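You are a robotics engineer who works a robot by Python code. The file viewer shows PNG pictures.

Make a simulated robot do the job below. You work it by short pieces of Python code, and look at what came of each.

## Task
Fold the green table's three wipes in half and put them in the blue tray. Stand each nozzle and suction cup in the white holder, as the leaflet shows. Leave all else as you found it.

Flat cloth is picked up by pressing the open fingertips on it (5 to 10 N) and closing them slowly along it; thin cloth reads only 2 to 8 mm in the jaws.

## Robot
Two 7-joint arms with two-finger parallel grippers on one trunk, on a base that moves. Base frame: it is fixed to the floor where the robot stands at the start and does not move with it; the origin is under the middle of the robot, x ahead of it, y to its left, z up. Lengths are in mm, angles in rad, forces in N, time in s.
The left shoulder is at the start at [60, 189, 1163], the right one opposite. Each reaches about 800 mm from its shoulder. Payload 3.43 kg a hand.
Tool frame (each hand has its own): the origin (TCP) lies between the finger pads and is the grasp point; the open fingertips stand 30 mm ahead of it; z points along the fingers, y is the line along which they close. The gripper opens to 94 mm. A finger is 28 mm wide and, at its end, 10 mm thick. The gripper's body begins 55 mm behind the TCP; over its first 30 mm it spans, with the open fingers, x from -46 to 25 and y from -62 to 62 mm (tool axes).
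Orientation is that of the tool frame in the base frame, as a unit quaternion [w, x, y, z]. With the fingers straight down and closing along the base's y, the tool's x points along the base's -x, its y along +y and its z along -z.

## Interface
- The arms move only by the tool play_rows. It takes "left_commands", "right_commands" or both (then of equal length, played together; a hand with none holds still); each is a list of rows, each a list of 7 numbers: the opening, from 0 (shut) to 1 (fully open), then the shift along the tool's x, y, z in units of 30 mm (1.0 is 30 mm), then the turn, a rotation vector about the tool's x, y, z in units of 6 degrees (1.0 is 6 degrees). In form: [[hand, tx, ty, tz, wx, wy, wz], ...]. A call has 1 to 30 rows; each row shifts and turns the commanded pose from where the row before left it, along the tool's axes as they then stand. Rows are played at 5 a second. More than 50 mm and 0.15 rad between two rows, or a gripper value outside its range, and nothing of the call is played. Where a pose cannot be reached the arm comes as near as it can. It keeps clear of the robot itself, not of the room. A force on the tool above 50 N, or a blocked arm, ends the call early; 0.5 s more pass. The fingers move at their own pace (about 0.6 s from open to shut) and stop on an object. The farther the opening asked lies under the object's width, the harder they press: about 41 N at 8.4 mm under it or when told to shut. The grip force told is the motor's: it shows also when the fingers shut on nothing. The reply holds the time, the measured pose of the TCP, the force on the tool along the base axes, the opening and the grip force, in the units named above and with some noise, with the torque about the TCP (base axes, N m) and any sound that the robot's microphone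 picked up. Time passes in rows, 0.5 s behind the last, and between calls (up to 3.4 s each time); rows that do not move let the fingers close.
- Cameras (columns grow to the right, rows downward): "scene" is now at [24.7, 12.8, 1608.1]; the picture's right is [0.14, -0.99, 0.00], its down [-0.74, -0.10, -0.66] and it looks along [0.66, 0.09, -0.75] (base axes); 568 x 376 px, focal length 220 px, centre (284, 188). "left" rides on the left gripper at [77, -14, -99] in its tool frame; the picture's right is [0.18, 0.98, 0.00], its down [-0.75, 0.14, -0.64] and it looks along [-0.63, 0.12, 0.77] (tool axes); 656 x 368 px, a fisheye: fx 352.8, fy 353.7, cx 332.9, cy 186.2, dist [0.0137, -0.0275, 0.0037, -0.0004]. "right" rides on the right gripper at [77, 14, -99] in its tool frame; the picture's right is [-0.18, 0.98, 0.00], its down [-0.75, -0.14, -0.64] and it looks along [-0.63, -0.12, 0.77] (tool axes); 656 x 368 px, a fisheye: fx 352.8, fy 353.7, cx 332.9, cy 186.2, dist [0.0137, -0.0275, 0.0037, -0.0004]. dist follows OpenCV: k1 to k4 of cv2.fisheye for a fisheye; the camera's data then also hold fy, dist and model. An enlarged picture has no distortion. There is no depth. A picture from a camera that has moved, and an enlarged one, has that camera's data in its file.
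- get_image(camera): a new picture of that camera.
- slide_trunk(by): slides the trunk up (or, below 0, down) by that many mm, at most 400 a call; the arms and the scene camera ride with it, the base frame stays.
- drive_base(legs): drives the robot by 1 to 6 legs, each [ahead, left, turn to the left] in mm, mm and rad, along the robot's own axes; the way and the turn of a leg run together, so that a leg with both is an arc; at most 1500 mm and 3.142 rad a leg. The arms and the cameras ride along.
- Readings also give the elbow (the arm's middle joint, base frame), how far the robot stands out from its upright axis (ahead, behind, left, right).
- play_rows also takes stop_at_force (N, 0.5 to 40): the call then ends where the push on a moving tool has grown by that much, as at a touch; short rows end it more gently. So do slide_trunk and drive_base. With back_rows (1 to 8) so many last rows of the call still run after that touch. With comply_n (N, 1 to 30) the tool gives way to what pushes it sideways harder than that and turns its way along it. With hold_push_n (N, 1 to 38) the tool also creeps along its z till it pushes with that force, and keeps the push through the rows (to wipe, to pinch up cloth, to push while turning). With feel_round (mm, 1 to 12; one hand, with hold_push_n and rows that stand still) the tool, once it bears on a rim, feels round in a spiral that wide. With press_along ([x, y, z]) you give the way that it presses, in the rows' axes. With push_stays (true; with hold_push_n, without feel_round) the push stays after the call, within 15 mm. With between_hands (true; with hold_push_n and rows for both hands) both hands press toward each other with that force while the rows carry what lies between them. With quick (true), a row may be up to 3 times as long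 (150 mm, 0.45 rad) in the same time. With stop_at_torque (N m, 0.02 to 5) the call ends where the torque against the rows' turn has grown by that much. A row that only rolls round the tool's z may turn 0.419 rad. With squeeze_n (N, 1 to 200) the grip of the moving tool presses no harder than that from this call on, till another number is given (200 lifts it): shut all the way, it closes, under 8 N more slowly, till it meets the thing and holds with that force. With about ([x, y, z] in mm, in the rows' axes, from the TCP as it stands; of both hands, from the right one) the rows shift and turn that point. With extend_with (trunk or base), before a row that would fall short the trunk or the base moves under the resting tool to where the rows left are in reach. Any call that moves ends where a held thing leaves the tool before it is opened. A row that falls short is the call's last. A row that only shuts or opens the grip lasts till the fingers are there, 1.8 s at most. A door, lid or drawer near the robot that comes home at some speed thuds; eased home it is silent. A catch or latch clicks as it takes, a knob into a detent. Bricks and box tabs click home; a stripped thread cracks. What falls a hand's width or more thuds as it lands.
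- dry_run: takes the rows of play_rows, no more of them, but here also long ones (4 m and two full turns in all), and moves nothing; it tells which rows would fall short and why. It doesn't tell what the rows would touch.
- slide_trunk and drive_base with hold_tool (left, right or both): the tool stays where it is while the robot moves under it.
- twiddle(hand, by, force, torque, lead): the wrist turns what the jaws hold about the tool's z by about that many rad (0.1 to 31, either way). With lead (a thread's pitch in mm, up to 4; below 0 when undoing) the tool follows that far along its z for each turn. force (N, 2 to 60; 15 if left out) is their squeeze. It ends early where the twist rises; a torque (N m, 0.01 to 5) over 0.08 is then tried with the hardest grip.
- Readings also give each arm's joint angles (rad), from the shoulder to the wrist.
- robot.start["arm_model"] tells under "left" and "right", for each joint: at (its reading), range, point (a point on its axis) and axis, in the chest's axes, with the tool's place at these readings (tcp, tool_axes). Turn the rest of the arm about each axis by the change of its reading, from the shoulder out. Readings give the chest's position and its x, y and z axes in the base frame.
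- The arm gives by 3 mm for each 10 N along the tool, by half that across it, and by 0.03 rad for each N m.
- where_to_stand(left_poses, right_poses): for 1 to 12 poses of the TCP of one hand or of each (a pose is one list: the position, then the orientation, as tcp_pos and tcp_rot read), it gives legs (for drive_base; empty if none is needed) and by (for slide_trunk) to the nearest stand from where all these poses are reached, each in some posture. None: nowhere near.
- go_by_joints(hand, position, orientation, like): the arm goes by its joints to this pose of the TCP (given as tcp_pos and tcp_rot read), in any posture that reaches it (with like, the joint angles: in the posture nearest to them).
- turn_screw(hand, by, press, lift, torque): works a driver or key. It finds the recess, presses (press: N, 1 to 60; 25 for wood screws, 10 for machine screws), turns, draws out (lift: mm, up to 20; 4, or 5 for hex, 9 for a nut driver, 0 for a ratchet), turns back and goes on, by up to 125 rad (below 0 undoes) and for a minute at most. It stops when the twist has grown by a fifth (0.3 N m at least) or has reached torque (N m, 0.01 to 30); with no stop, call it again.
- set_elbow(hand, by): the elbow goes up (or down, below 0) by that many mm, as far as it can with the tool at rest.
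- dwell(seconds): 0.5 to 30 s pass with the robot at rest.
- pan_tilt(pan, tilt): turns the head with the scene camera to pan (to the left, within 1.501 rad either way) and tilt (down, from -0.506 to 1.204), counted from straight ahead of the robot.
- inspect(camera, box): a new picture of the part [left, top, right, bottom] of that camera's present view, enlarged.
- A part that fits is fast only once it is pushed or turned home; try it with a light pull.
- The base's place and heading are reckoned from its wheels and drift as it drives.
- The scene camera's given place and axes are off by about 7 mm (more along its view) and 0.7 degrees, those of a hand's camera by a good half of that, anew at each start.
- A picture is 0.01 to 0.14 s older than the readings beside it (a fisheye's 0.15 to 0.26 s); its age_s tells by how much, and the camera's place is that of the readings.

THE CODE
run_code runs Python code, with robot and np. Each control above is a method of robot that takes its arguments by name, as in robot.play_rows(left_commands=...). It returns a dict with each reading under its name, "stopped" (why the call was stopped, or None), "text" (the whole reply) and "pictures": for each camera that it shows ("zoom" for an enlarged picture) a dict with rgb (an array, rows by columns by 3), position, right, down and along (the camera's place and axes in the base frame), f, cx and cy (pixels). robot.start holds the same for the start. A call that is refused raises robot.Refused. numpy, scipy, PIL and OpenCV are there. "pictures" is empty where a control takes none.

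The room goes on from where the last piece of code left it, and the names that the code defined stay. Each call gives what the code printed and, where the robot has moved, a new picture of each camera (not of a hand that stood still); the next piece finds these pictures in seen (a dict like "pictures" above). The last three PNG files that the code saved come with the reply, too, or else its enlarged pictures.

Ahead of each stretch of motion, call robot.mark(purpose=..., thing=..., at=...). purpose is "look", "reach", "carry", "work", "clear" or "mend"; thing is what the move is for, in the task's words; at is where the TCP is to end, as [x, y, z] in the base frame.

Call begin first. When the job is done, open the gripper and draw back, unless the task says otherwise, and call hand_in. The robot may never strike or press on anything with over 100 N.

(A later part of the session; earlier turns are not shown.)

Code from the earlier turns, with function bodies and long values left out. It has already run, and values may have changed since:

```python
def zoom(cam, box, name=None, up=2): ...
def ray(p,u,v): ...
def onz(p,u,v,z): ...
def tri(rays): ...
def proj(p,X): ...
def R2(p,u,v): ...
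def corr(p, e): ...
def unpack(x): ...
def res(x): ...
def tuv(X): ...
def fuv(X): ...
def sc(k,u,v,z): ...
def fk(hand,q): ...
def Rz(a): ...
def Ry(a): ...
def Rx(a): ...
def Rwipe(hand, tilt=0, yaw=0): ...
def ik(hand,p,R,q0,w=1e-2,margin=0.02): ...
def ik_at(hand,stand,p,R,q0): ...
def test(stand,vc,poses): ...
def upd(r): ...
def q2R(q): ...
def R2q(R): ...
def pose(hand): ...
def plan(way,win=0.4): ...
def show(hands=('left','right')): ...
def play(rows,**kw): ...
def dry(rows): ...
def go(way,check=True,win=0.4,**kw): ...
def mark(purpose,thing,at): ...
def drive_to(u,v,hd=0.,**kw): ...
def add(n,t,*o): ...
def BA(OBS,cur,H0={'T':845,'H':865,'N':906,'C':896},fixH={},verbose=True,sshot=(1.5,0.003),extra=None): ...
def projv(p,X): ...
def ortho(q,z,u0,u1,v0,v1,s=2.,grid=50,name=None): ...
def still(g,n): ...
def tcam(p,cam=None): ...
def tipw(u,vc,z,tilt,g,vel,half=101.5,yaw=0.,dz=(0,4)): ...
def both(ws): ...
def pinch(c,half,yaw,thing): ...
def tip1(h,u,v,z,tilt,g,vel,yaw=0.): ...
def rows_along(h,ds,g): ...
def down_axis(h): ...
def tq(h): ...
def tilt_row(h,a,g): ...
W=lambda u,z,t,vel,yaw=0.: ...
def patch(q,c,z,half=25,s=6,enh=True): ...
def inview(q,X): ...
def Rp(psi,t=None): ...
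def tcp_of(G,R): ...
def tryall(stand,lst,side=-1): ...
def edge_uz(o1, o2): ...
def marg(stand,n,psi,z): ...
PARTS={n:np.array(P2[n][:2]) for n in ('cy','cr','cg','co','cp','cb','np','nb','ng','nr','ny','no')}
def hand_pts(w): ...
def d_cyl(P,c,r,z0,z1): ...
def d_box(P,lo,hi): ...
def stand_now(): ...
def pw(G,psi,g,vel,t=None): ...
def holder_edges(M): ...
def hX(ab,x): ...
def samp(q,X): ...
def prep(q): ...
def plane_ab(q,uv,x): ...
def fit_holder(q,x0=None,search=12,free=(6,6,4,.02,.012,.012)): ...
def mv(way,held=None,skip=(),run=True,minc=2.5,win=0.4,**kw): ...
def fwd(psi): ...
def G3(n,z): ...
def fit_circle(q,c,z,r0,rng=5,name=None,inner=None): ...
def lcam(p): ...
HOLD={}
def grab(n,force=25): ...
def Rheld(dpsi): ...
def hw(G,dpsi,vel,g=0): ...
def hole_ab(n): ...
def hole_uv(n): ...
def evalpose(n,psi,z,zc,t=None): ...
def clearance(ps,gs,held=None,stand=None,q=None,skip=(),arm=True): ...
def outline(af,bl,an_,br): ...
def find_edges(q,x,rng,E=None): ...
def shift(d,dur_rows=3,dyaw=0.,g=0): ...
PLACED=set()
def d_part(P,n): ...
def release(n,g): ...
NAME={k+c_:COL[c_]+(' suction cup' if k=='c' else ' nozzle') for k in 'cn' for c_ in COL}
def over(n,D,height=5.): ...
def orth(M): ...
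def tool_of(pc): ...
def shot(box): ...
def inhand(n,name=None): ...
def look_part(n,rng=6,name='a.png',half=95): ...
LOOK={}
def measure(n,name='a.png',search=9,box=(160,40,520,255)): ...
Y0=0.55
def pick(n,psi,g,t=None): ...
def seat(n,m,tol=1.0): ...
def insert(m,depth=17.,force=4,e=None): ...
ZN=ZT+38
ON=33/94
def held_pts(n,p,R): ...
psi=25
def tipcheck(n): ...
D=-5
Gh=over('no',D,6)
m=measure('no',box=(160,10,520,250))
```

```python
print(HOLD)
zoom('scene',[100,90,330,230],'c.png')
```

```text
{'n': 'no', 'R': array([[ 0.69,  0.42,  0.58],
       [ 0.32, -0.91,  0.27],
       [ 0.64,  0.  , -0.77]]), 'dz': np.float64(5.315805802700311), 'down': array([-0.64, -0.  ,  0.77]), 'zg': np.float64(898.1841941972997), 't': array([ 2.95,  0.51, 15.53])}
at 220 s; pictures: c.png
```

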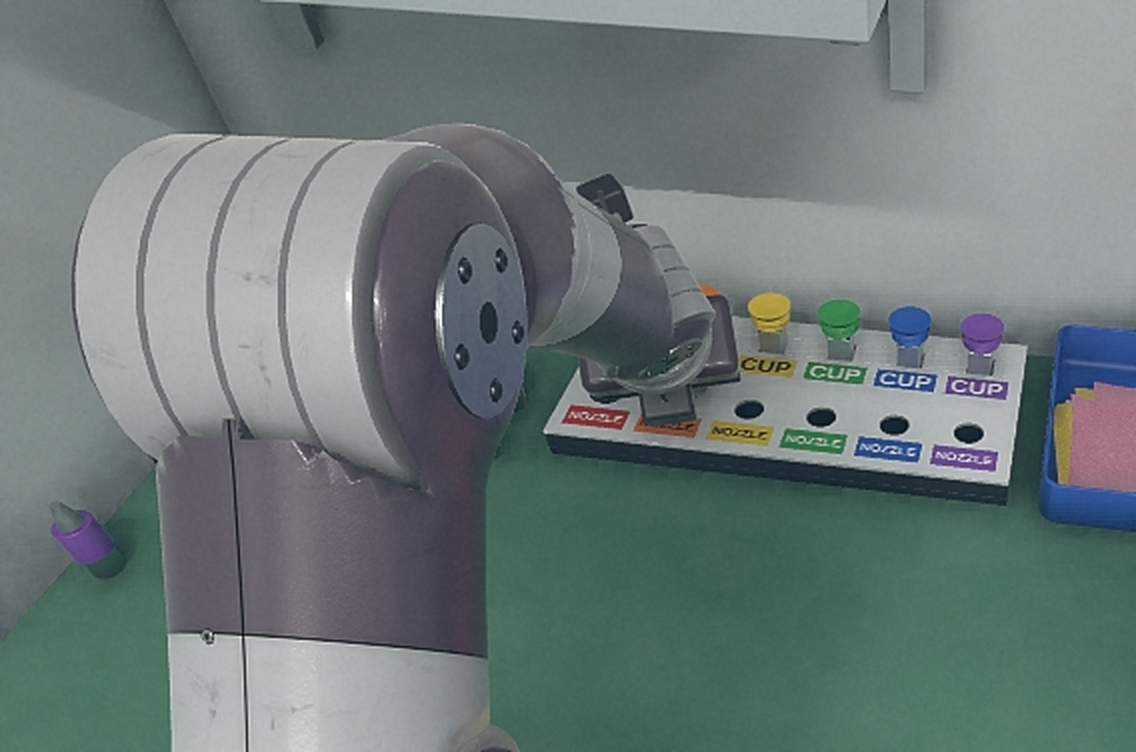

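```python
p,R=pose('left');G=p+20*R[:,2]
old=PARTS['no'].copy();PARTS['no']=(p+R@HOLD['t'])[:2];PLACED.add('no')
n='ny';psi=42
def way_to(G,R,n,psi,psi0):
    return [(tcp_of(G-26*fwd(psi0)+[0,0,22],R),R,ON,70),
            pw([812,520,ZN+42],(psi+psi0)/2,ON,130),
            pw(G3(n,ZN+32)-30*fwd(psi),psi,ON,110)]
mv(way_to(G,R,n,psi,20),run=False)
PARTS['no']=old;PLACED.discard('no')
```

```text
10 rows {'no': (-10.2, 0), 'holder': (9.4, 0), 'ny': (17.4, 8), 'shelf': (77.1, 3)} q_end [ 0.27  0.25  0.11  1.94 -1.    0.35 -1.8 ]
at 220 s; pictures: scene
```

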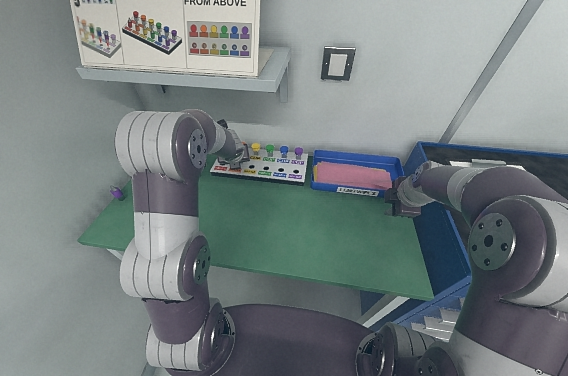

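```python
G,R=release('no',ON)
mark('reach',NAME[n],tcp_of(G3(n,ZN),Rp(psi)))
mv(way_to(G,R,n,psi,20))
c,q=look_part(n)
```

```text
left joints allow a turn about the tool's z of: [1.047, -5.585]
10 rows {'no': (4.1, 0), 'holder': (9.2, 0), 'ny': (17.4, 8), 'shelf': (77.0, 3)} q_end [ 0.27  0.25  0.11  1.94 -1.    0.35 -1.8 ] 
left joints allow a turn about the tool's z of: [1.222, -5.236]
left uvz [791.9 582.8 945.8] z-axis [0.477, 0.429, -0.767] F [-0.1  0.2  0.1] w 32.7 gf 0.1 elbow [ 476.  435. 1258.] q [ 0.27  0.25  0.12  1.94 -0.99  0.35 -1.82]
base uv [291.8 211.1] hd 0.002 chest z 968.0 out [540.0, 260.0, 410.0, 350.0] t 222.9
ny centre [823.49 610.46] r 11.95 inl 55 was [823.11 610.21] in tool [ 5.88  1.08 60.17]
at 223 s; pictures: scene, left, a.png
```

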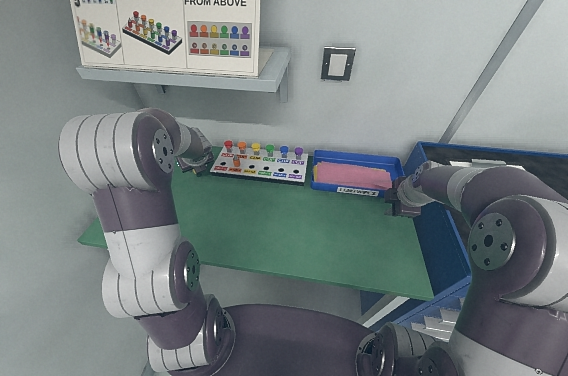

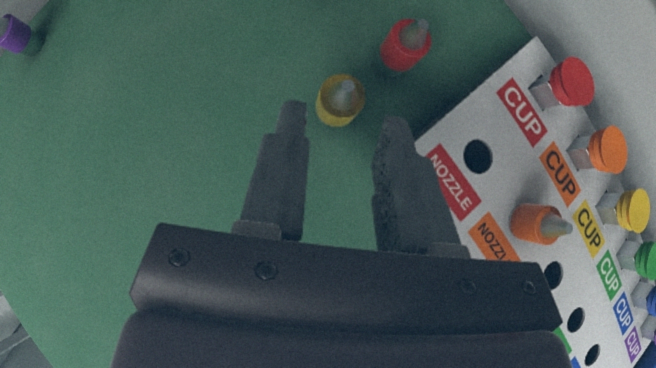

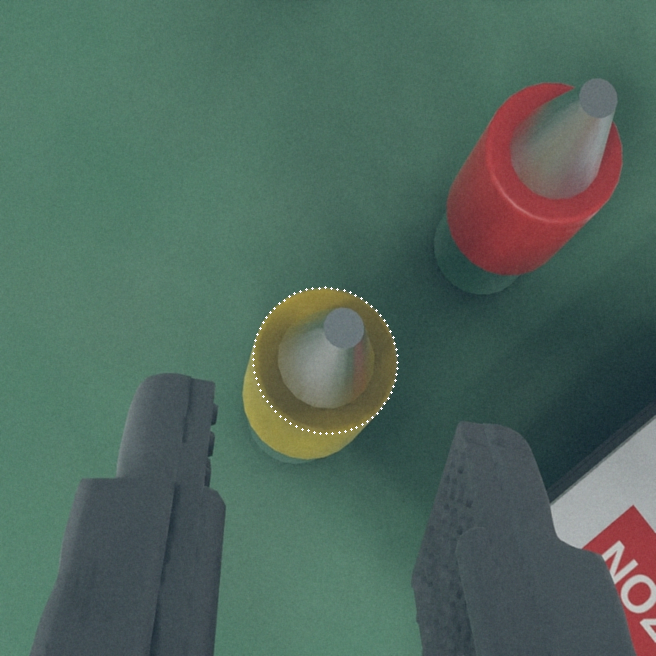

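```python
PARTS[n]=c
pick(n,psi,ON)
D=-24
Gh=over(n,D,6);print(Gh)
mark('carry',NAME[n],tcp_of(Gh-[0,0,20],Rheld(D)))
way=[hw(G3(n,ZN+16),0,50),hw([818,585,ZN+38],D*.15,110),hw([822,480,ZN+40],D*.7,170),hw(Gh+[-18,3,5],D,130),hw(Gh,D,60)]
mv(way,held=n)
HOLD['t'],_=inhand(n)
m=measure(n,box=(160,10,520,250))
```

```text
6 rows {'ny': (4.5, 3), 'nr': (12.6, 5), 'holder': (14.5, 5), 'shelf': (84.2, 0)} q_end [ 0.3   0.35  0.18  1.83 -1.12  0.3  -1.7 ] 
left joints allow a turn about the tool's z of: [1.396, -5.411]
left uvz [813.  601.4 913.6] z-axis [0.481, 0.425, -0.767] F [0.1 0.  0. ] w 32.7 gf 0.1 elbow [ 507.  450. 1238.] q [ 0.3   0.34  0.18  1.83 -1.12  0.3  -1.7 ]
base uv [291.8 211.1] hd 0.002 chest z 968.0 out [560.0, 260.0, 430.0, 350.0] t 224.6
ny centre [823.26 609.95] r 11.94 inl 67 was [823.49 610.46] in tool [ 4.24  0.74 16.97]
left joints allow a turn about the tool's z of: [1.396, -5.411]
w 22.6 gf 22.8 F [ 0.12 -0.07  0.3 ]
in hand [ 3.   -3.01 15.67] r 11.27 inl 25
[872.11 421.16 926.78]
13 rows {'held-holder': (5.8, 12), 'nr': (14.9, 0), 'no': (17.7, 9), 'holder': (18.4, 0), 'shelf': (65.5, 12)} q_end [-0.06  0.37  0.06  1.85 -0.85  0.31 -2.01] 
left joints allow a turn about the tool's z of: [1.047, -5.411]
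left uvz [859.8 416.7 941.6] z-axis [0.609, 0.195, -0.769] F [-0.2 -0.5 -0.1] w 22.6 gf 22.8 elbow [ 505.  392. 1248.] q [-0.06  0.36  0.06  1.85 -0.84  0.31 -2.02]
base uv [291.7 211. ] hd 0.002 chest z 968.0 out [600.0, 260.0, 260.0, 350.0] t 228.6
in hand [ 4.39  0.5  16.83] r 11.86 inl 46
hole at [870.92 423.28 881.97] ang [-0.12 -0.11 -0.11] n 297 rms 0.2 | foot-hole [ 1.35 -2.99] (plumb [ 1.69 -3.16] ) height 6.7
at 229 s; pictures: scene, left, a.png
```

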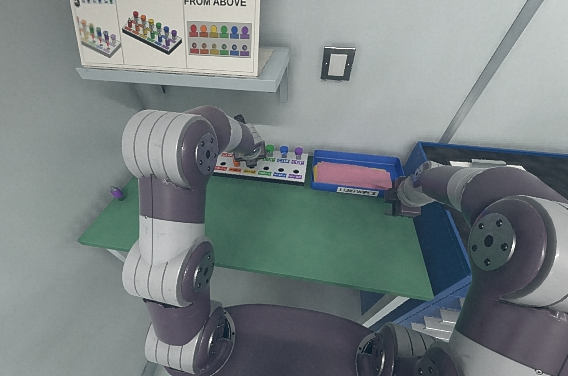

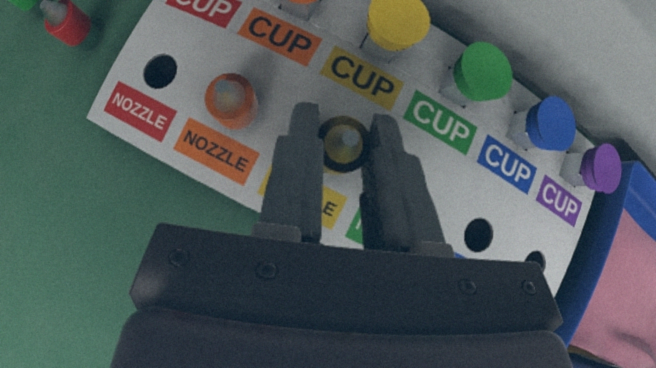

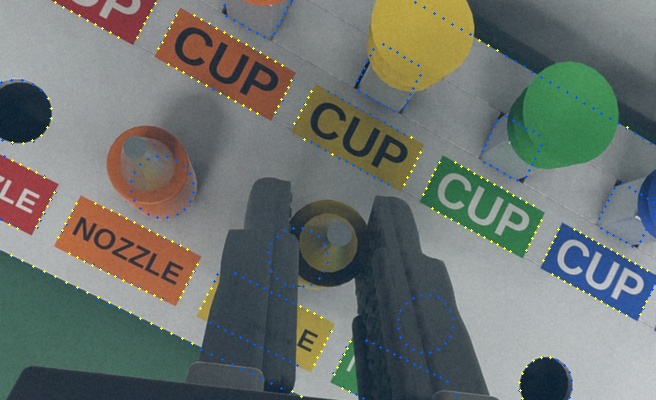

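```python
e=(m['e1']+m['e2'])/2
play({'left':shift([-e[0],-e[1],-2.5],1)})
HOLD['t'],_=inhand(n)
m=measure(n,box=(160,10,520,250));tipcheck(n)
```

```text
left joints allow a turn about the tool's z of: [1.047, -5.411]
in hand [ 4.39  0.54 16.83] r 11.85 inl 46
hole at [869.39 424.61 881.35] ang [-0.08 -0.2  -0.06] n 292 rms 0.2 | foot-hole [ 1.67 -1.6 ] (plumb [ 1.95 -1.8 ] ) height 5.2
tip - sleeve [0.51 0.18] r 3.24 52
at 229 s; pictures: scene, left, a.png
```

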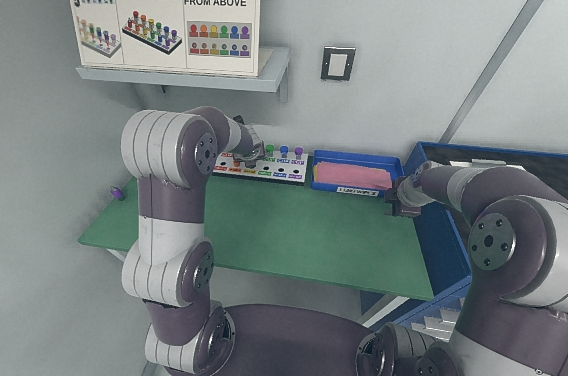

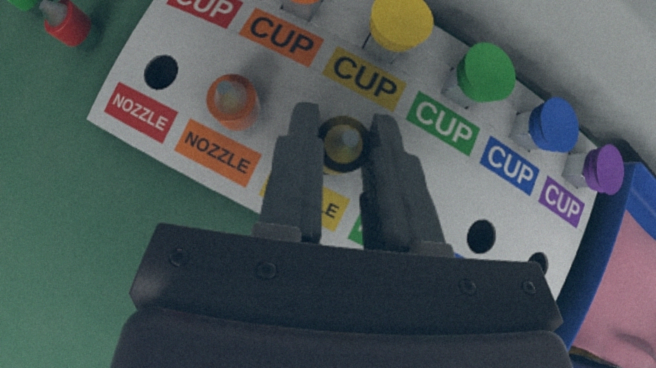

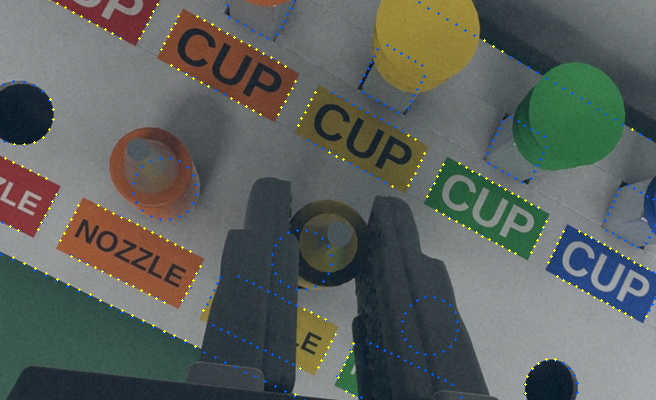

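```python
d=insert(m,e=(m['e1']+m['e2'])/2)
```

```text
STOPPED: stopped in row 7 (left hand): the force on the tool changed by as much as was asked; the commanded pose now lies on the row's line, as far along as the tool got
left joints allow a turn about the tool's z of: [1.047, -5.411] | stopped in row 7 (left hand): the force on the tool changed by as much as was asked; the commanded pose now lies on the row's line, as far along as the tool got
left uvz [857.  421.2 927.9] z-axis [0.613, 0.186, -0.768] F [ 0.5 -1.9 -1.2] w 22.6 gf 22.9 elbow [ 508.  394. 1244.] q [-0.05  0.34  0.12  1.86 -0.96  0.26 -1.91]
base uv [291.7 211. ] hd 0.002 chest z 967.6 out [600.0, 260.0, 260.0, 350.0] t 231.0
depth below rim 6.5 grip z vs pick 14.3
at 231 s; pictures: scene, left
```

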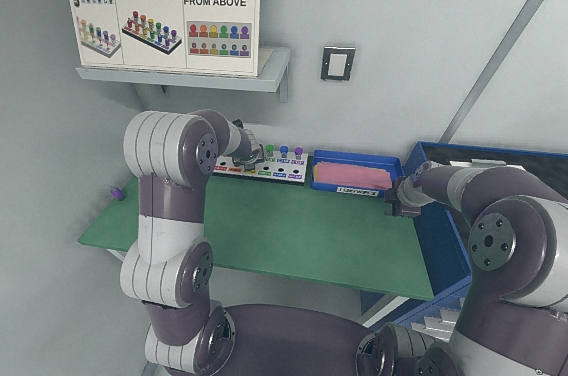

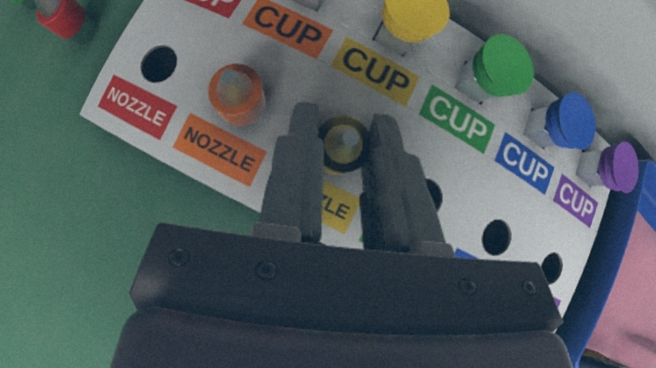

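```python
HOLD['t'],_=inhand(n)
m=measure(n,box=(160,10,520,250));tipcheck(n)
```

```text
in hand [ 4.39  0.61 16.84] r 11.83 inl 49
hole at [870.38 423.19 882.46] ang [-0.13 -0.19  0.12] n 276 rms 0.19 | foot-hole [-0.49  1.29] (plumb [-0.59  1.36] ) height -7.5
tip - sleeve [0.32 0.41] r 3.24 49
at 231 s; pictures: a.png
```

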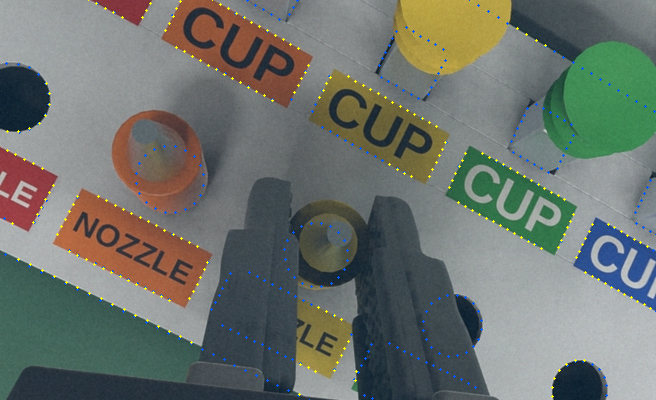

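```python
rows=shift([0.4,-1.1,-2.0],1)+shift([0,0,-7.5],3)
r=play({'left':rows},stop_at_force=5);show(['left'])
p,R=pose('left');print('grip z vs pick',(p+20*R[:,2])[2]-HOLD['zg'])
m=measure(n,box=(160,10,520,250))
```

```text
STOPPED: stopped in row 4 (left hand): the force on the tool changed by as much as was asked; the commanded pose now lies on the row's line, as far along as the tool got
left joints allow a turn about the tool's z of: [1.222, -5.411] | stopped in row 4 (left hand): the force on the tool changed by as much as was asked; the commanded pose now lies on the row's line, as far along as the tool got
left uvz [857.  420.3 921.7] z-axis [0.617, 0.19, -0.763] F [0.2 0.1 0.2] w 22.6 gf 23.2 elbow [ 510.  393. 1241.] q [-0.05  0.34  0.16  1.84 -1.04  0.26 -1.82]
base uv [291.8 211.1] hd 0.002 chest z 967.6 out [600.0, 260.0, 260.0, 350.0] t 232.6
grip z vs pick 8.173294504837145
hole at [870.17 422.99 882.41] ang [-0.15 -0.26  0.11] n 265 rms 0.19 | foot-hole [-0.07  0.95] (plumb [-0.3   0.71] ) height -13.6
at 233 s; pictures: scene, left, a.png
```

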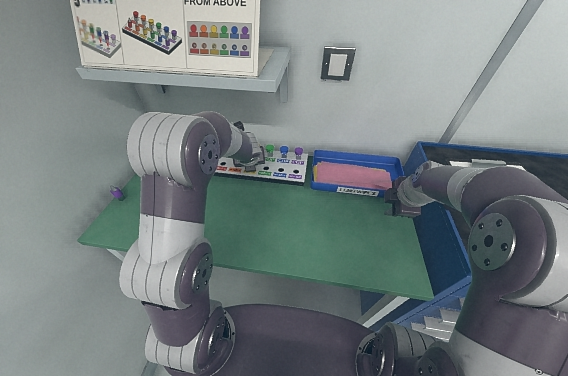

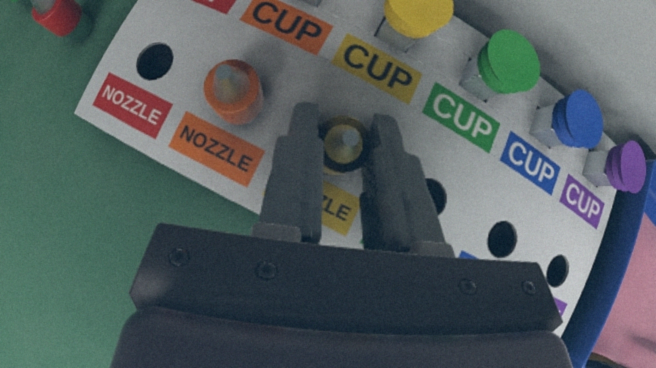

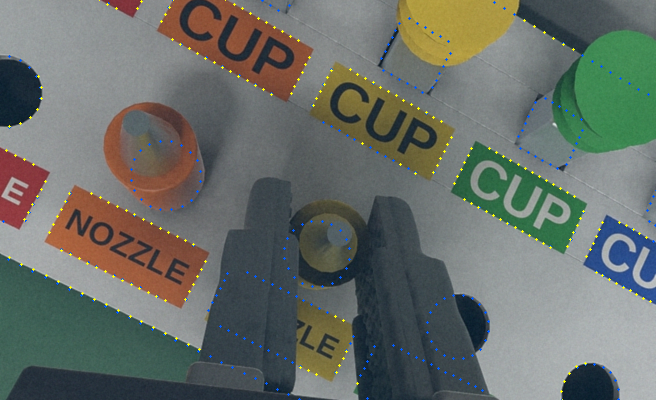

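```python
G,R=release('ny',ON)
n='nr';psi=47
mark('reach',NAME[n],tcp_of(G3(n,ZN),Rp(psi)))
way=[(tcp_of(G-26*fwd(18)+[0,0,24],R),R,ON,70),
     pw([836,490,ZN+58],30,ON,150),
     pw(G3(n,ZN+36)-30*fwd(psi),psi,ON,120)]
mv(way)
c,q=look_part(n)
```

```text
left joints allow a turn about the tool's z of: [1.222, -5.411]
12 rows {'ny': (3.4, 3), 'holder': (8.1, 0), 'no': (11.4, 0), 'nr': (20.4, 11), 'shelf': (50.4, 9)} q_end [ 0.21  0.44  0.05  1.7  -0.86  0.51 -1.86] 
left joints allow a turn about the tool's z of: [1.047, -5.061]
left uvz [846.3 581.9 949.8] z-axis [0.435, 0.469, -0.769] F [0.1 0.1 0.1] w 32.5 gf 0.2 elbow [ 520.  437. 1237.] q [ 0.2   0.43  0.06  1.7  -0.85  0.51 -1.86]
base uv [291.7 211. ] hd 0.002 chest z 967.9 out [600.0, 260.0, 410.0, 350.0] t 235.9
nr centre [876.52 612.4 ] r 11.88 inl 47 was [876.19 612.74] in tool [ 4.01  1.71 63.81]
at 236 s; pictures: scene, left, a.png
```

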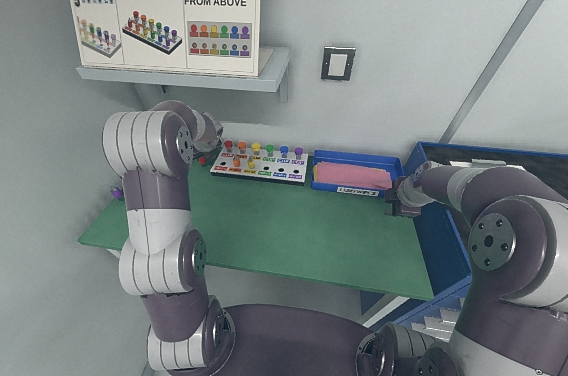

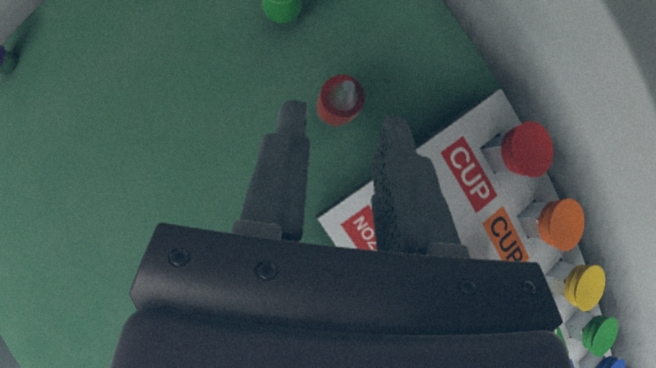

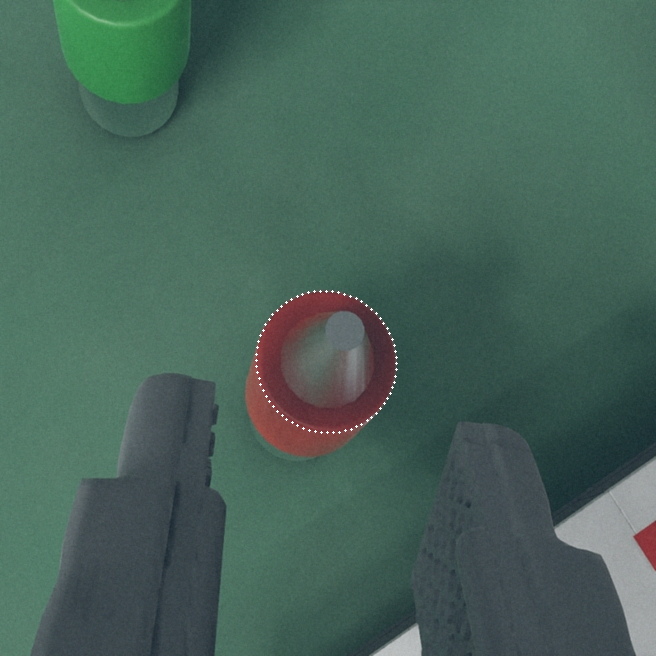

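```python
def pick(n,psi,g,t=None):
    zg=ZN
    mv([pw(G3(n,zg+8)-8*fwd(psi),psi,g,80,t),pw(G3(n,zg),psi,g,40,t)],minc=2)
    c,q=look_part(n,rng=3,name=None);ey=LOOK['t'][1]-Y0
    if abs(ey)>1.5: print('recentre',ey);play({'left':shift(ey*pose('left')[1][:,1],1,g=g)})
    t0=np.array([LOOK['t'][0],0.55,LOOK['t'][2]])
    grab(n);t1,r1=inhand(n,None)
    HOLD['t']=t1 if (abs(t1[1]-0.55)<0.7 and abs(r1-11.9)<0.3) else t0
    print('t used',HOLD['t'])
def inhand2(n):
    t1,r1=inhand(n,None)
    if abs(t1[1]-0.55)<0.7 and abs(r1-11.9)<0.3: HOLD['t']=t1
    else: print('in-hand fit not trusted')
print('holes',{k:hole_uv(k).round(1) for k in ['nr','no','ny','ng','nb','np']},PARTS['no'],PARTS['ny'])
PARTS[n]=c
pick(n,psi,ON)
D=-20
Gh=over(n,D,5)+[-1,0.5,0];print(Gh)
mark('carry',NAME[n],tcp_of(Gh-[0,0,19],Rheld(D)))
way=[hw(G3(n,ZN+22),0,60),hw([874,592,ZN+40],D*.3,100),hw(Gh+[0,8,12],D,110),hw(Gh+[0,0,5],D,60),hw(Gh,D,35)]
mv(way,held=n)
inhand2(n)
m=measure(n,box=(160,10,520,250))
```

```text
holes {'nr': array([872.3, 531.9, 883. ]), 'no': array([871.5, 477.9, 883. ]), 'ny': array([870.7, 423.9, 883. ]), 'ng': array([869.9, 369.9, 883. ]), 'nb': array([869.1, 315.9, 883. ]), 'np': array([868.3, 261.9, 883. ])} [872.54 476.85] [870.8 424. ]
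6 rows {'nr': (4.5, 5), 'holder': (16.7, 5), 'shelf': (51.9, 0)} q_end [ 0.24  0.55  0.08  1.61 -0.92  0.45 -1.81] 
left joints allow a turn about the tool's z of: [1.222, -5.061]
left uvz [868.3 603.3 914.4] z-axis [0.436, 0.467, -0.769] F [ 0.1 -0.1  0.3] w 32.5 gf 0.1 elbow [ 550.  450. 1212.] q [ 0.24  0.55  0.08  1.61 -0.9   0.46 -1.83]
base uv [291.8 211.1] hd 0.002 chest z 967.9 out [620.0, 260.0, 430.0, 350.0] t 237.4
nr centre [877.39 613.09] r 11.87 inl 72 was [876.52 612.4 ] in tool [ 3.89  0.31 17.6 ]
left joints allow a turn about the tool's z of: [1.222, -5.061]
w 22.8 gf 23.3 F [ 0.15 -0.17  0.5 ]
in hand [ 3.2   0.56 16.83] r 11.91 inl 50
t used [ 3.2   0.56 16.83]
[870.67 532.71 926.52]
9 rows {'held-holder': (5.5, 8), 'no': (17.1, 8), 'holder': (21.6, 0), 'shelf': (46.4, 3)} q_end [ 0.17  0.4   0.06  1.79 -0.72  0.29 -2.21] 
left joints allow a turn about the tool's z of: [0.698, -5.585]
left uvz [859.8 526.6 941.5] z-axis [0.57, 0.285, -0.771] F [ 0.3  0.2 -0.1] w 22.8 gf 23.3 elbow [ 512.  428. 1242.] q [ 0.17  0.39  0.06  1.79 -0.7   0.29 -2.22]
base uv [291.8 211.1] hd 0.002 chest z 967.9 out [600.0, 260.0, 350.0, 350.0] t 240.5
in hand [ 3.13  0.57 16.78] r 11.88 inl 55
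hole at [872.91 530.79 881.61] ang [-0.06 -0.15 -0.14] n 162 rms 0.11 | foot-hole [-2.18  0.57] (plumb [-1.98  0.69] ) height 6.3
at 240 s; pictures: scene, left, a.png
```

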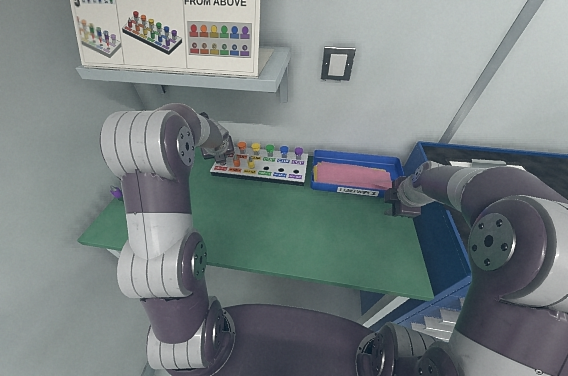

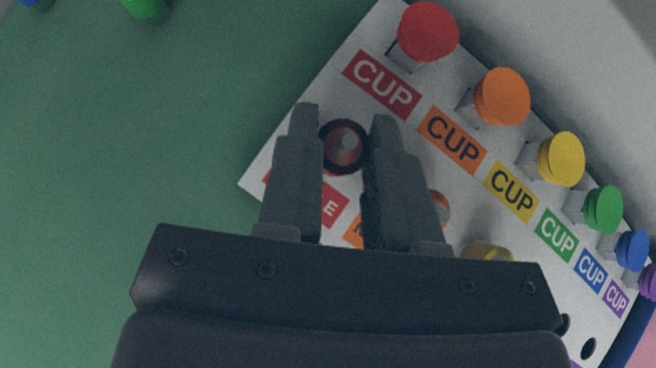

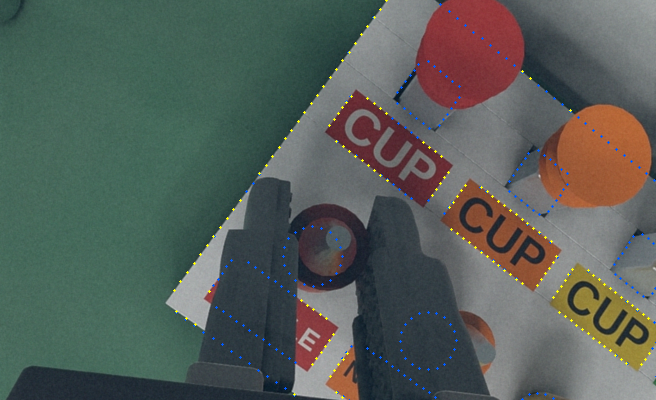

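```python
d=insert(m,e=(m['e1']+m['e2'])/2,force=5)
inhand2(n)
m=measure(n,box=(160,10,520,250))
```

```text
left joints allow a turn about the tool's z of: [1.047, -5.585]
left uvz [861.8 525.8 922.3] z-axis [0.575, 0.286, -0.767] F [-0.3  0.3  3.5] w 22.8 gf 23.1 elbow [ 522.  430. 1234.] q [ 0.16  0.4   0.13  1.77 -0.86  0.25 -2.06]
base uv [291.8 211.1] hd 0.002 chest z 967.9 out [610.0, 260.0, 350.0, 350.0] t 242.6
depth below rim 12.9 grip z vs pick 7.9
in hand [ 3.15  0.57 16.79] r 11.87 inl 53
hole at [872.49 531.09 882.17] ang [-0.15 -0.03 -0.23] n 158 rms 0.11 | foot-hole [ 0.57 -0.19] (plumb [ 0.61 -0.09] ) height -13.7
at 243 s; pictures: scene, left, a.png
```

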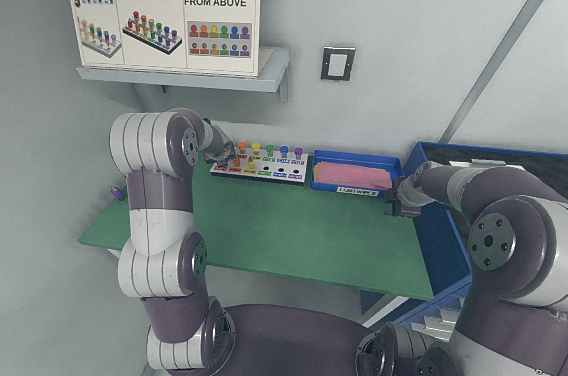

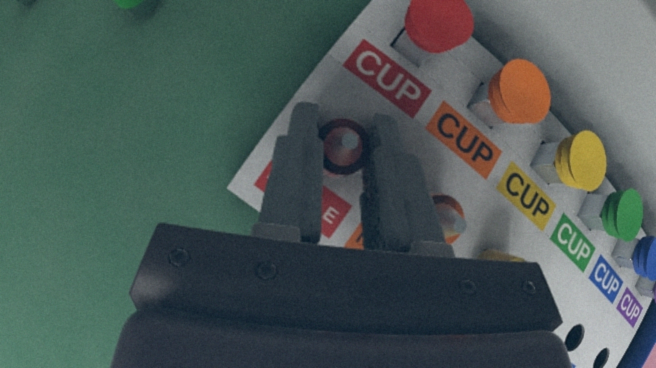

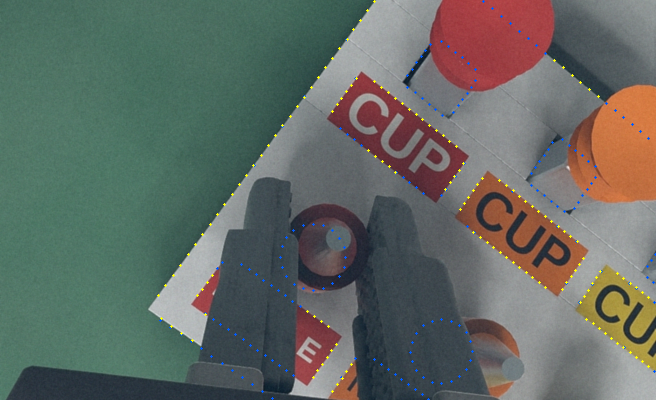

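```python
G,R=release('nr',ON)
n='ng';psi=48
mark('reach',NAME[n],tcp_of(G3(n,ZN),Rp(psi)))
way=[(tcp_of(G-30*fwd(27)+[0,0,26],R),R,ON,70),
     pw([838,570,ZN+48],36,ON,140),
     pw(G3(n,ZN+32)-30*fwd(psi),psi,ON,120)]
mv(way)
c,q=look_part(n)
```

```text
left joints allow a turn about the tool's z of: [0.873, -5.585]
11 rows {'nr': (4.1, 1), 'no': (6.9, 1), 'holder': (9.6, 0), 'ng': (18.4, 10), 'shelf': (48.8, 10)} q_end [ 0.36  0.55  0.03  1.56 -0.71  0.47 -2.1 ] 
left joints allow a turn about the tool's z of: [0.873, -5.236]
left uvz [856.7 655.4 942.7] z-axis [0.426, 0.479, -0.767] F [-0.2 -0.5 -0.3] w 32.9 gf 0.1 elbow [ 537.  470. 1219.] q [ 0.36  0.53  0.05  1.56 -0.72  0.47 -2.09]
base uv [291.7 211. ] hd 0.002 chest z 967.6 out [600.0, 260.0, 480.0, 350.0] t 246.3
ng centre [886.17 686.17] r 11.79 inl 64 was [885.74 686.07] in tool [ 8.17  1.87 58.32]
at 246 s; pictures: scene, left, a.png
```

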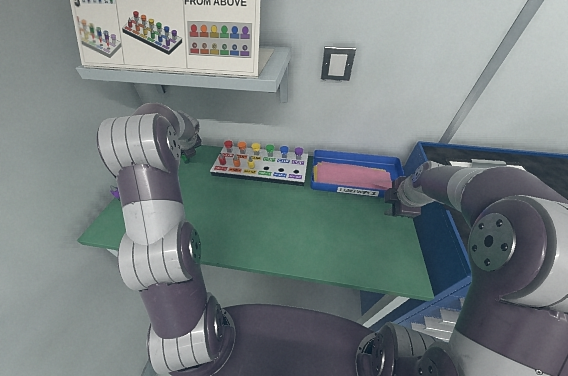

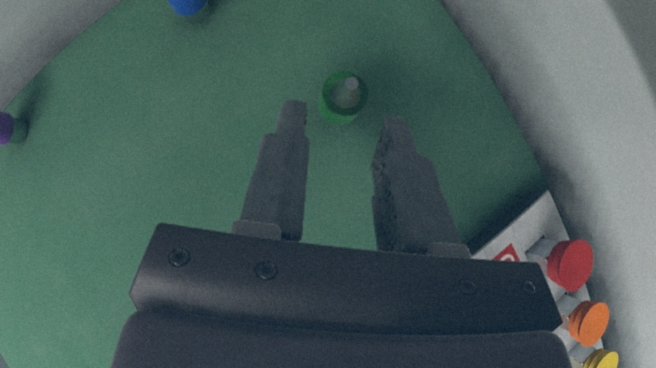

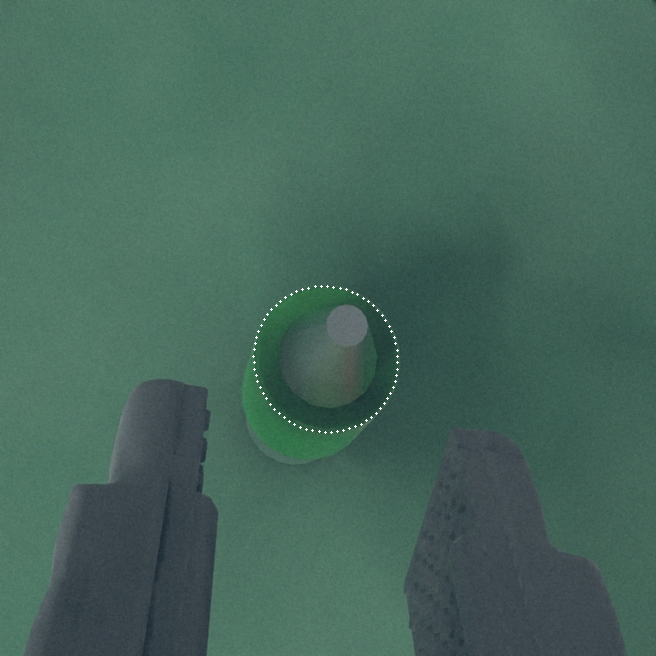

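```python
PARTS[n]=c
pick(n,psi,ON)
D=-32
Gh=over(n,D,5)+[0,-0.7,0];print(Gh)
mark('carry',NAME[n],tcp_of(Gh-[0,0,19],Rheld(D)))
way=[hw(G3(n,ZN+16),0,60),hw([850,640,ZN+38],D*.15,140),hw([822,560,ZN+44],D*.4,200),hw([826,430,ZN+44],D*.85,200),hw(Gh+[-10,5,12],D,130),hw(Gh+[0,0,5],D,60),hw(Gh,D,35)]
mv(way,held=n)
inhand2(n)
m=measure(n,box=(160,10,520,250))
```

```text
6 rows {'ng': (4.4, 2), 'shelf': (51.6, 0)} q_end [ 0.39  0.66  0.05  1.45 -0.72  0.44 -2.11] 
left joints allow a turn about the tool's z of: [0.873, -5.236]
left uvz [877.8 676.3 913.7] z-axis [0.428, 0.477, -0.767] F [-0.2 -0.1 -0.2] w 32.9 gf 0.0 elbow [ 562.  486. 1193.] q [ 0.38  0.65  0.05  1.45 -0.72  0.44 -2.11]
base uv [291.8 211.1] hd 0.002 chest z 967.6 out [630.0, 260.0, 500.0, 350.0] t 248.0
ng centre [886.13 686.35] r 11.93 inl 68 was [886.17 686.17] in tool [ 3.95  0.14 16.8 ]
left joints allow a turn about the tool's z of: [0.873, -5.236]
w 22.6 gf 22.5 F [-0.25 -0.59  0.1 ]
in hand [ 4.07  0.54 16.69] r 11.91 inl 44
t used [ 4.07  0.54 16.69]
[868.79 369.48 925.85]
16 rows {'held-holder': (4.9, 15), 'ny': (13.9, 11), 'no': (21.9, 8), 'shelf': (52.2, 2)} q_end [-0.19  0.32  0.16  1.78 -0.9   0.38 -1.91] 
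left joints allow a turn about the tool's z of: [1.047, -5.236]
left uvz [855.9 365.3 941.3] z-axis [0.618, 0.175, -0.766] F [-0.1 -0.3 -0.9] w 22.6 gf 22.8 elbow [ 501.  372. 1245.] q [-0.19  0.3   0.18  1.78 -0.91  0.37 -1.9 ]
base uv [291.7 211. ] hd 0.002 chest z 967.6 out [600.0, 260.0, 260.0, 350.0] t 252.3
in hand [ 4.02  0.56 16.65] r 11.91 inl 46
hole at [870.14 369.51 881.67] ang [-0.12 -0.06 -0.09] n 310 rms 0.19 | foot-hole [-1.7  -1.17] (plumb [-1.68 -1.09] ) height 6.7
at 252 s; pictures: scene, left, a.png
```

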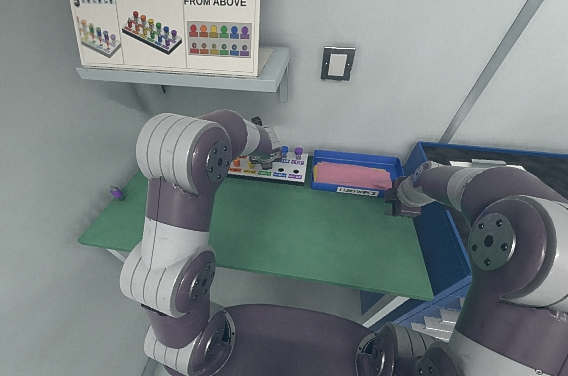

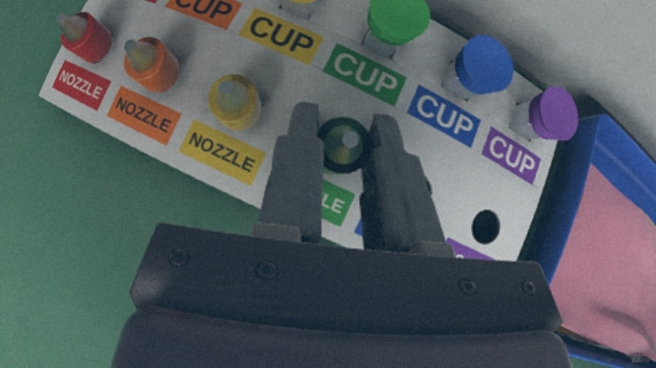

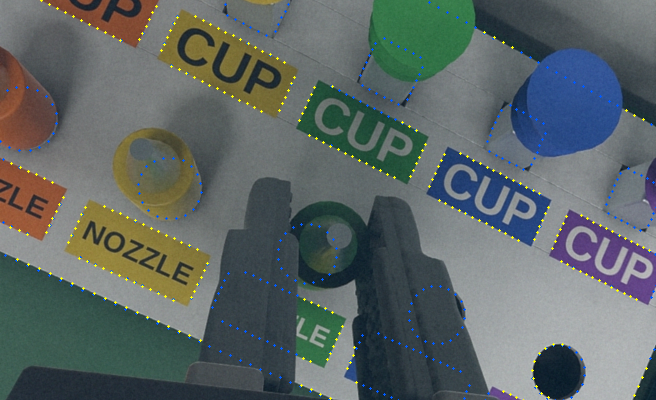

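```python
d=insert(m,e=(m['e1']+m['e2'])/2*0.85,force=5)
inhand2(n)
m=measure(n,box=(160,10,520,250))
```

```text
STOPPED: stopped in row 9 (left hand): the force on the tool changed by as much as was asked; the commanded pose now lies on the row's line, as far along as the tool got
left joints allow a turn about the tool's z of: [1.222, -5.411] | stopped in row 9 (left hand): the force on the tool changed by as much as was asked; the commanded pose now lies on the row's line, as far along as the tool got
left uvz [857.2 366.7 921.4] z-axis [0.62, 0.176, -0.765] F [-0.1 -0.   0.4] w 22.6 gf 22.0 elbow [ 510.  372. 1237.] q [-0.18  0.3   0.24  1.76 -1.03  0.34 -1.77]
base uv [291.8 211.1] hd 0.002 chest z 967.6 out [600.0, 260.0, 260.0, 350.0] t 254.9
depth below rim 13.2 grip z vs pick 7.8
in hand [ 4.03  0.6  16.67] r 11.86 inl 48
hole at [869.71 369.34 882.6 ] ang [-0.11 -0.11  0.07] n 259 rms 0.18 | foot-hole [0.44 0.23] (plumb [0.23 0.29] ) height -14.0
at 255 s; pictures: scene, left, a.png
```

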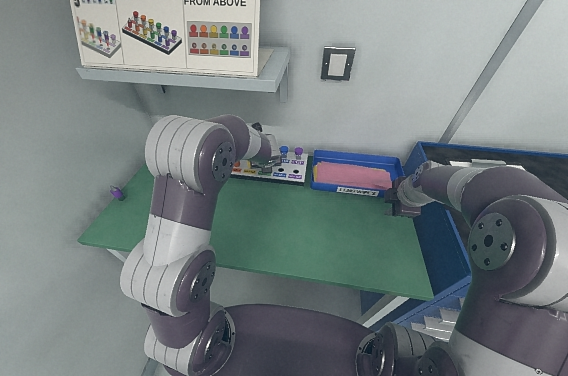

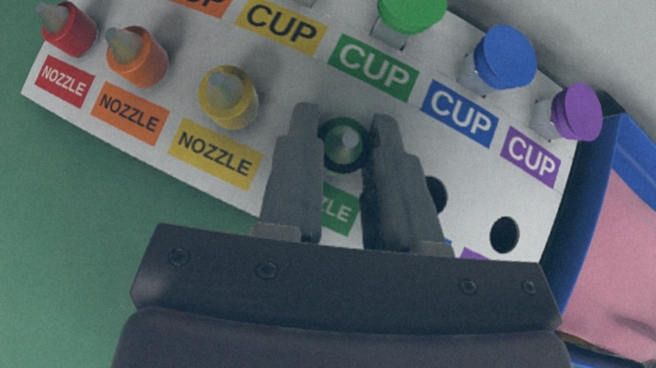

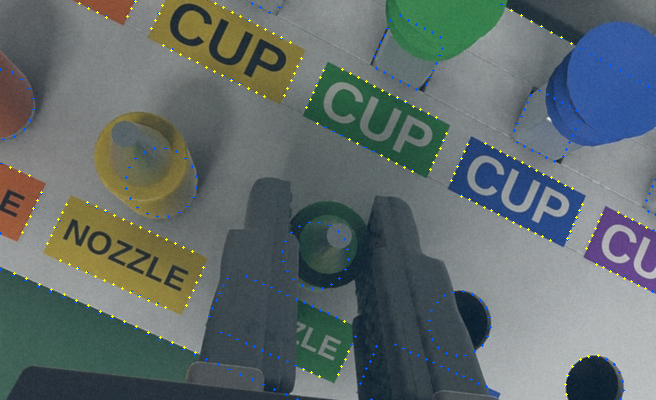

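```python
G,R=release('ng',ON)
n='nb';psi=54
mark('reach',NAME[n],tcp_of(G3(n,ZN),Rp(psi)))
way=[(tcp_of(G-30*fwd(16)+[0,0,24],R),R,ON,70),
     pw([822,440,ZN+56],26,ON,170),
     pw([822,680,ZN+48],47,ON,230),
     pw(G3(n,ZN+32)-30*fwd(psi),psi,ON,140)]
mv(way)
c,q=look_part(n)
```

```text
left joints allow a turn about the tool's z of: [1.222, -5.411]
16 rows {'ng': (4.3, 1), 'holder': (7.8, 0), 'ny': (13.4, 0), 'nb': (18.4, 15), 'shelf': (54.6, 11)} q_end [ 0.57  0.62  0.02  1.44 -0.55  0.46 -2.36] 
left joints allow a turn about the tool's z of: [0.524, -5.411]
left uvz [822.3 761.9 947.7] z-axis [0.375, 0.522, -0.766] F [-0.1 -0.1  0. ] w 32.5 gf 0.1 elbow [ 531.  517. 1206.] q [ 0.57  0.61  0.03  1.44 -0.56  0.47 -2.35]
base uv [291.8 211.1] hd 0.002 chest z 967.6 out [570.0, 260.0, 590.0, 350.0] t 259.6
nb centre [848.14 796.99] r 11.86 inl 58 was [847.88 796.13] in tool [ 5.54  0.89 62.68]
at 260 s; pictures: scene, left, a.png
```

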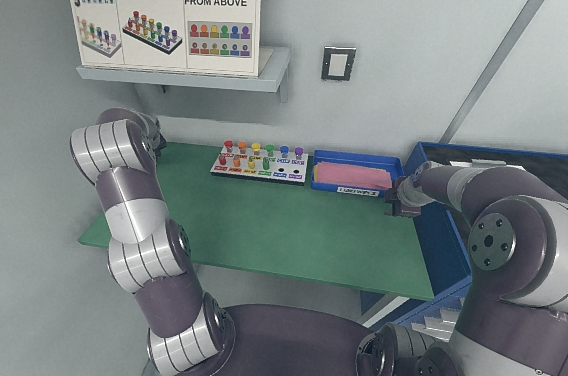

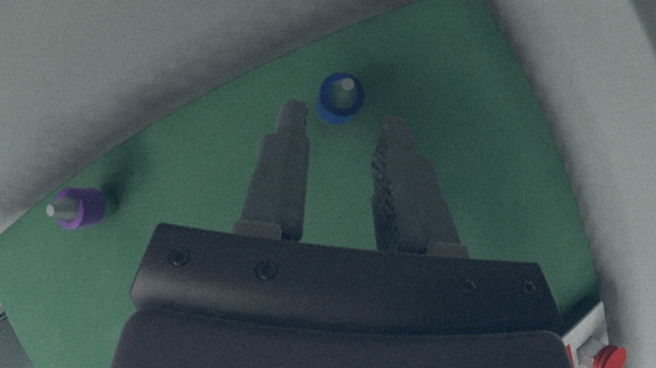

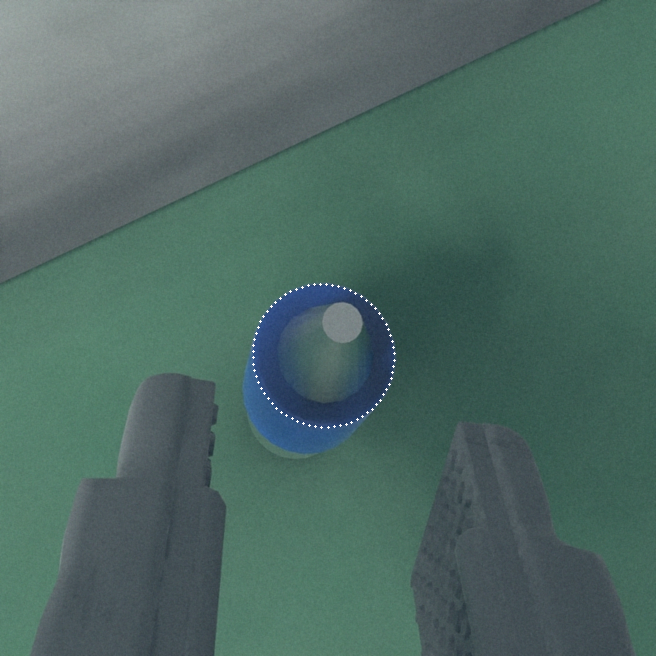

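```python
PARTS[n]=c
c2,_=look_part('np',name=None,half=60)
pick(n,psi,ON)
D=-42
Gh=over(n,D,5)+[0.8,0.2,0];print(Gh)
mark('carry',NAME[n],tcp_of(Gh-[0,0,19],Rheld(D)))
way=[hw(G3(n,ZN+16),0,60),hw([830,730,ZN+40],D*.1,160),hw([820,580,ZN+44],D*.4,230),hw([824,380,ZN+44],D*.88,220),hw(Gh+[-10,5,12],D,130),hw(Gh+[0,0,5],D,60),hw(Gh,D,35)]
mv(way,held=n)
inhand2(n)
m=measure(n,box=(160,10,520,250))
```

```text
np centre [681.1  818.32] r 11.88 inl 52 was [682.83 818.  ] in tool [ -57.02 -146.86   11.6 ]
6 rows {'nb': (4.5, 5), 'shelf': (60.5, 0)} q_end [ 0.6   0.75  0.02  1.31 -0.53  0.44 -2.38] 
left joints allow a turn about the tool's z of: [0.524, -5.411]
left uvz [841.  786.6 914.2] z-axis [0.379, 0.521, -0.765] F [-0.1  0.1  0.2] w 32.5 gf 0.1 elbow [ 553.  538. 1176.] q [ 0.59  0.74  0.02  1.32 -0.54  0.44 -2.37]
base uv [291.8 211.1] hd 0.002 chest z 967.8 out [590.0, 260.0, 610.0, 350.0] t 261.2
nb centre [848.13 797.61] r 11.94 inl 71 was [848.14 796.99] in tool [ 3.74 -0.38 17.24]
left joints allow a turn about the tool's z of: [0.524, -5.411]
w 22.3 gf 22.0 F [-0.04 -0.22  0.  ]
in hand [ 3.3   0.62 16.76] r 11.97 inl 51
t used [ 3.3   0.62 16.76]
[869.35 316.64 926.4 ]
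18 rows {'held-holder': (5.4, 17), 'ng': (13.4, 13), 'ny': (23.8, 10), 'no': (23.8, 9), 'shelf': (57.8, 4)} q_end [-0.3   0.31  0.23  1.71 -0.89  0.41 -1.89] 
left joints allow a turn about the tool's z of: [1.047, -5.236]
left uvz [855.7 313.5 941.5] z-axis [0.631, 0.138, -0.763] F [-0.1  0.4 -0.5] w 22.3 gf 22.4 elbow [ 501.  355. 1240.] q [-0.3   0.3   0.23  1.71 -0.9   0.42 -1.88]
base uv [291.8 211.1] hd 0.002 chest z 967.8 out [600.0, 260.0, 270.0, 350.0] t 266.8
in hand [ 3.21  0.75 16.69] r 11.93 inl 47
hole at [868.62 315.74 882.48] ang [-0.04  0.03 -0.01] n 276 rms 0.2 | foot-hole [-1.13 -0.26] (plumb [-1.02 -0.36] ) height 5.5
at 267 s; pictures: scene, left, a.png
```

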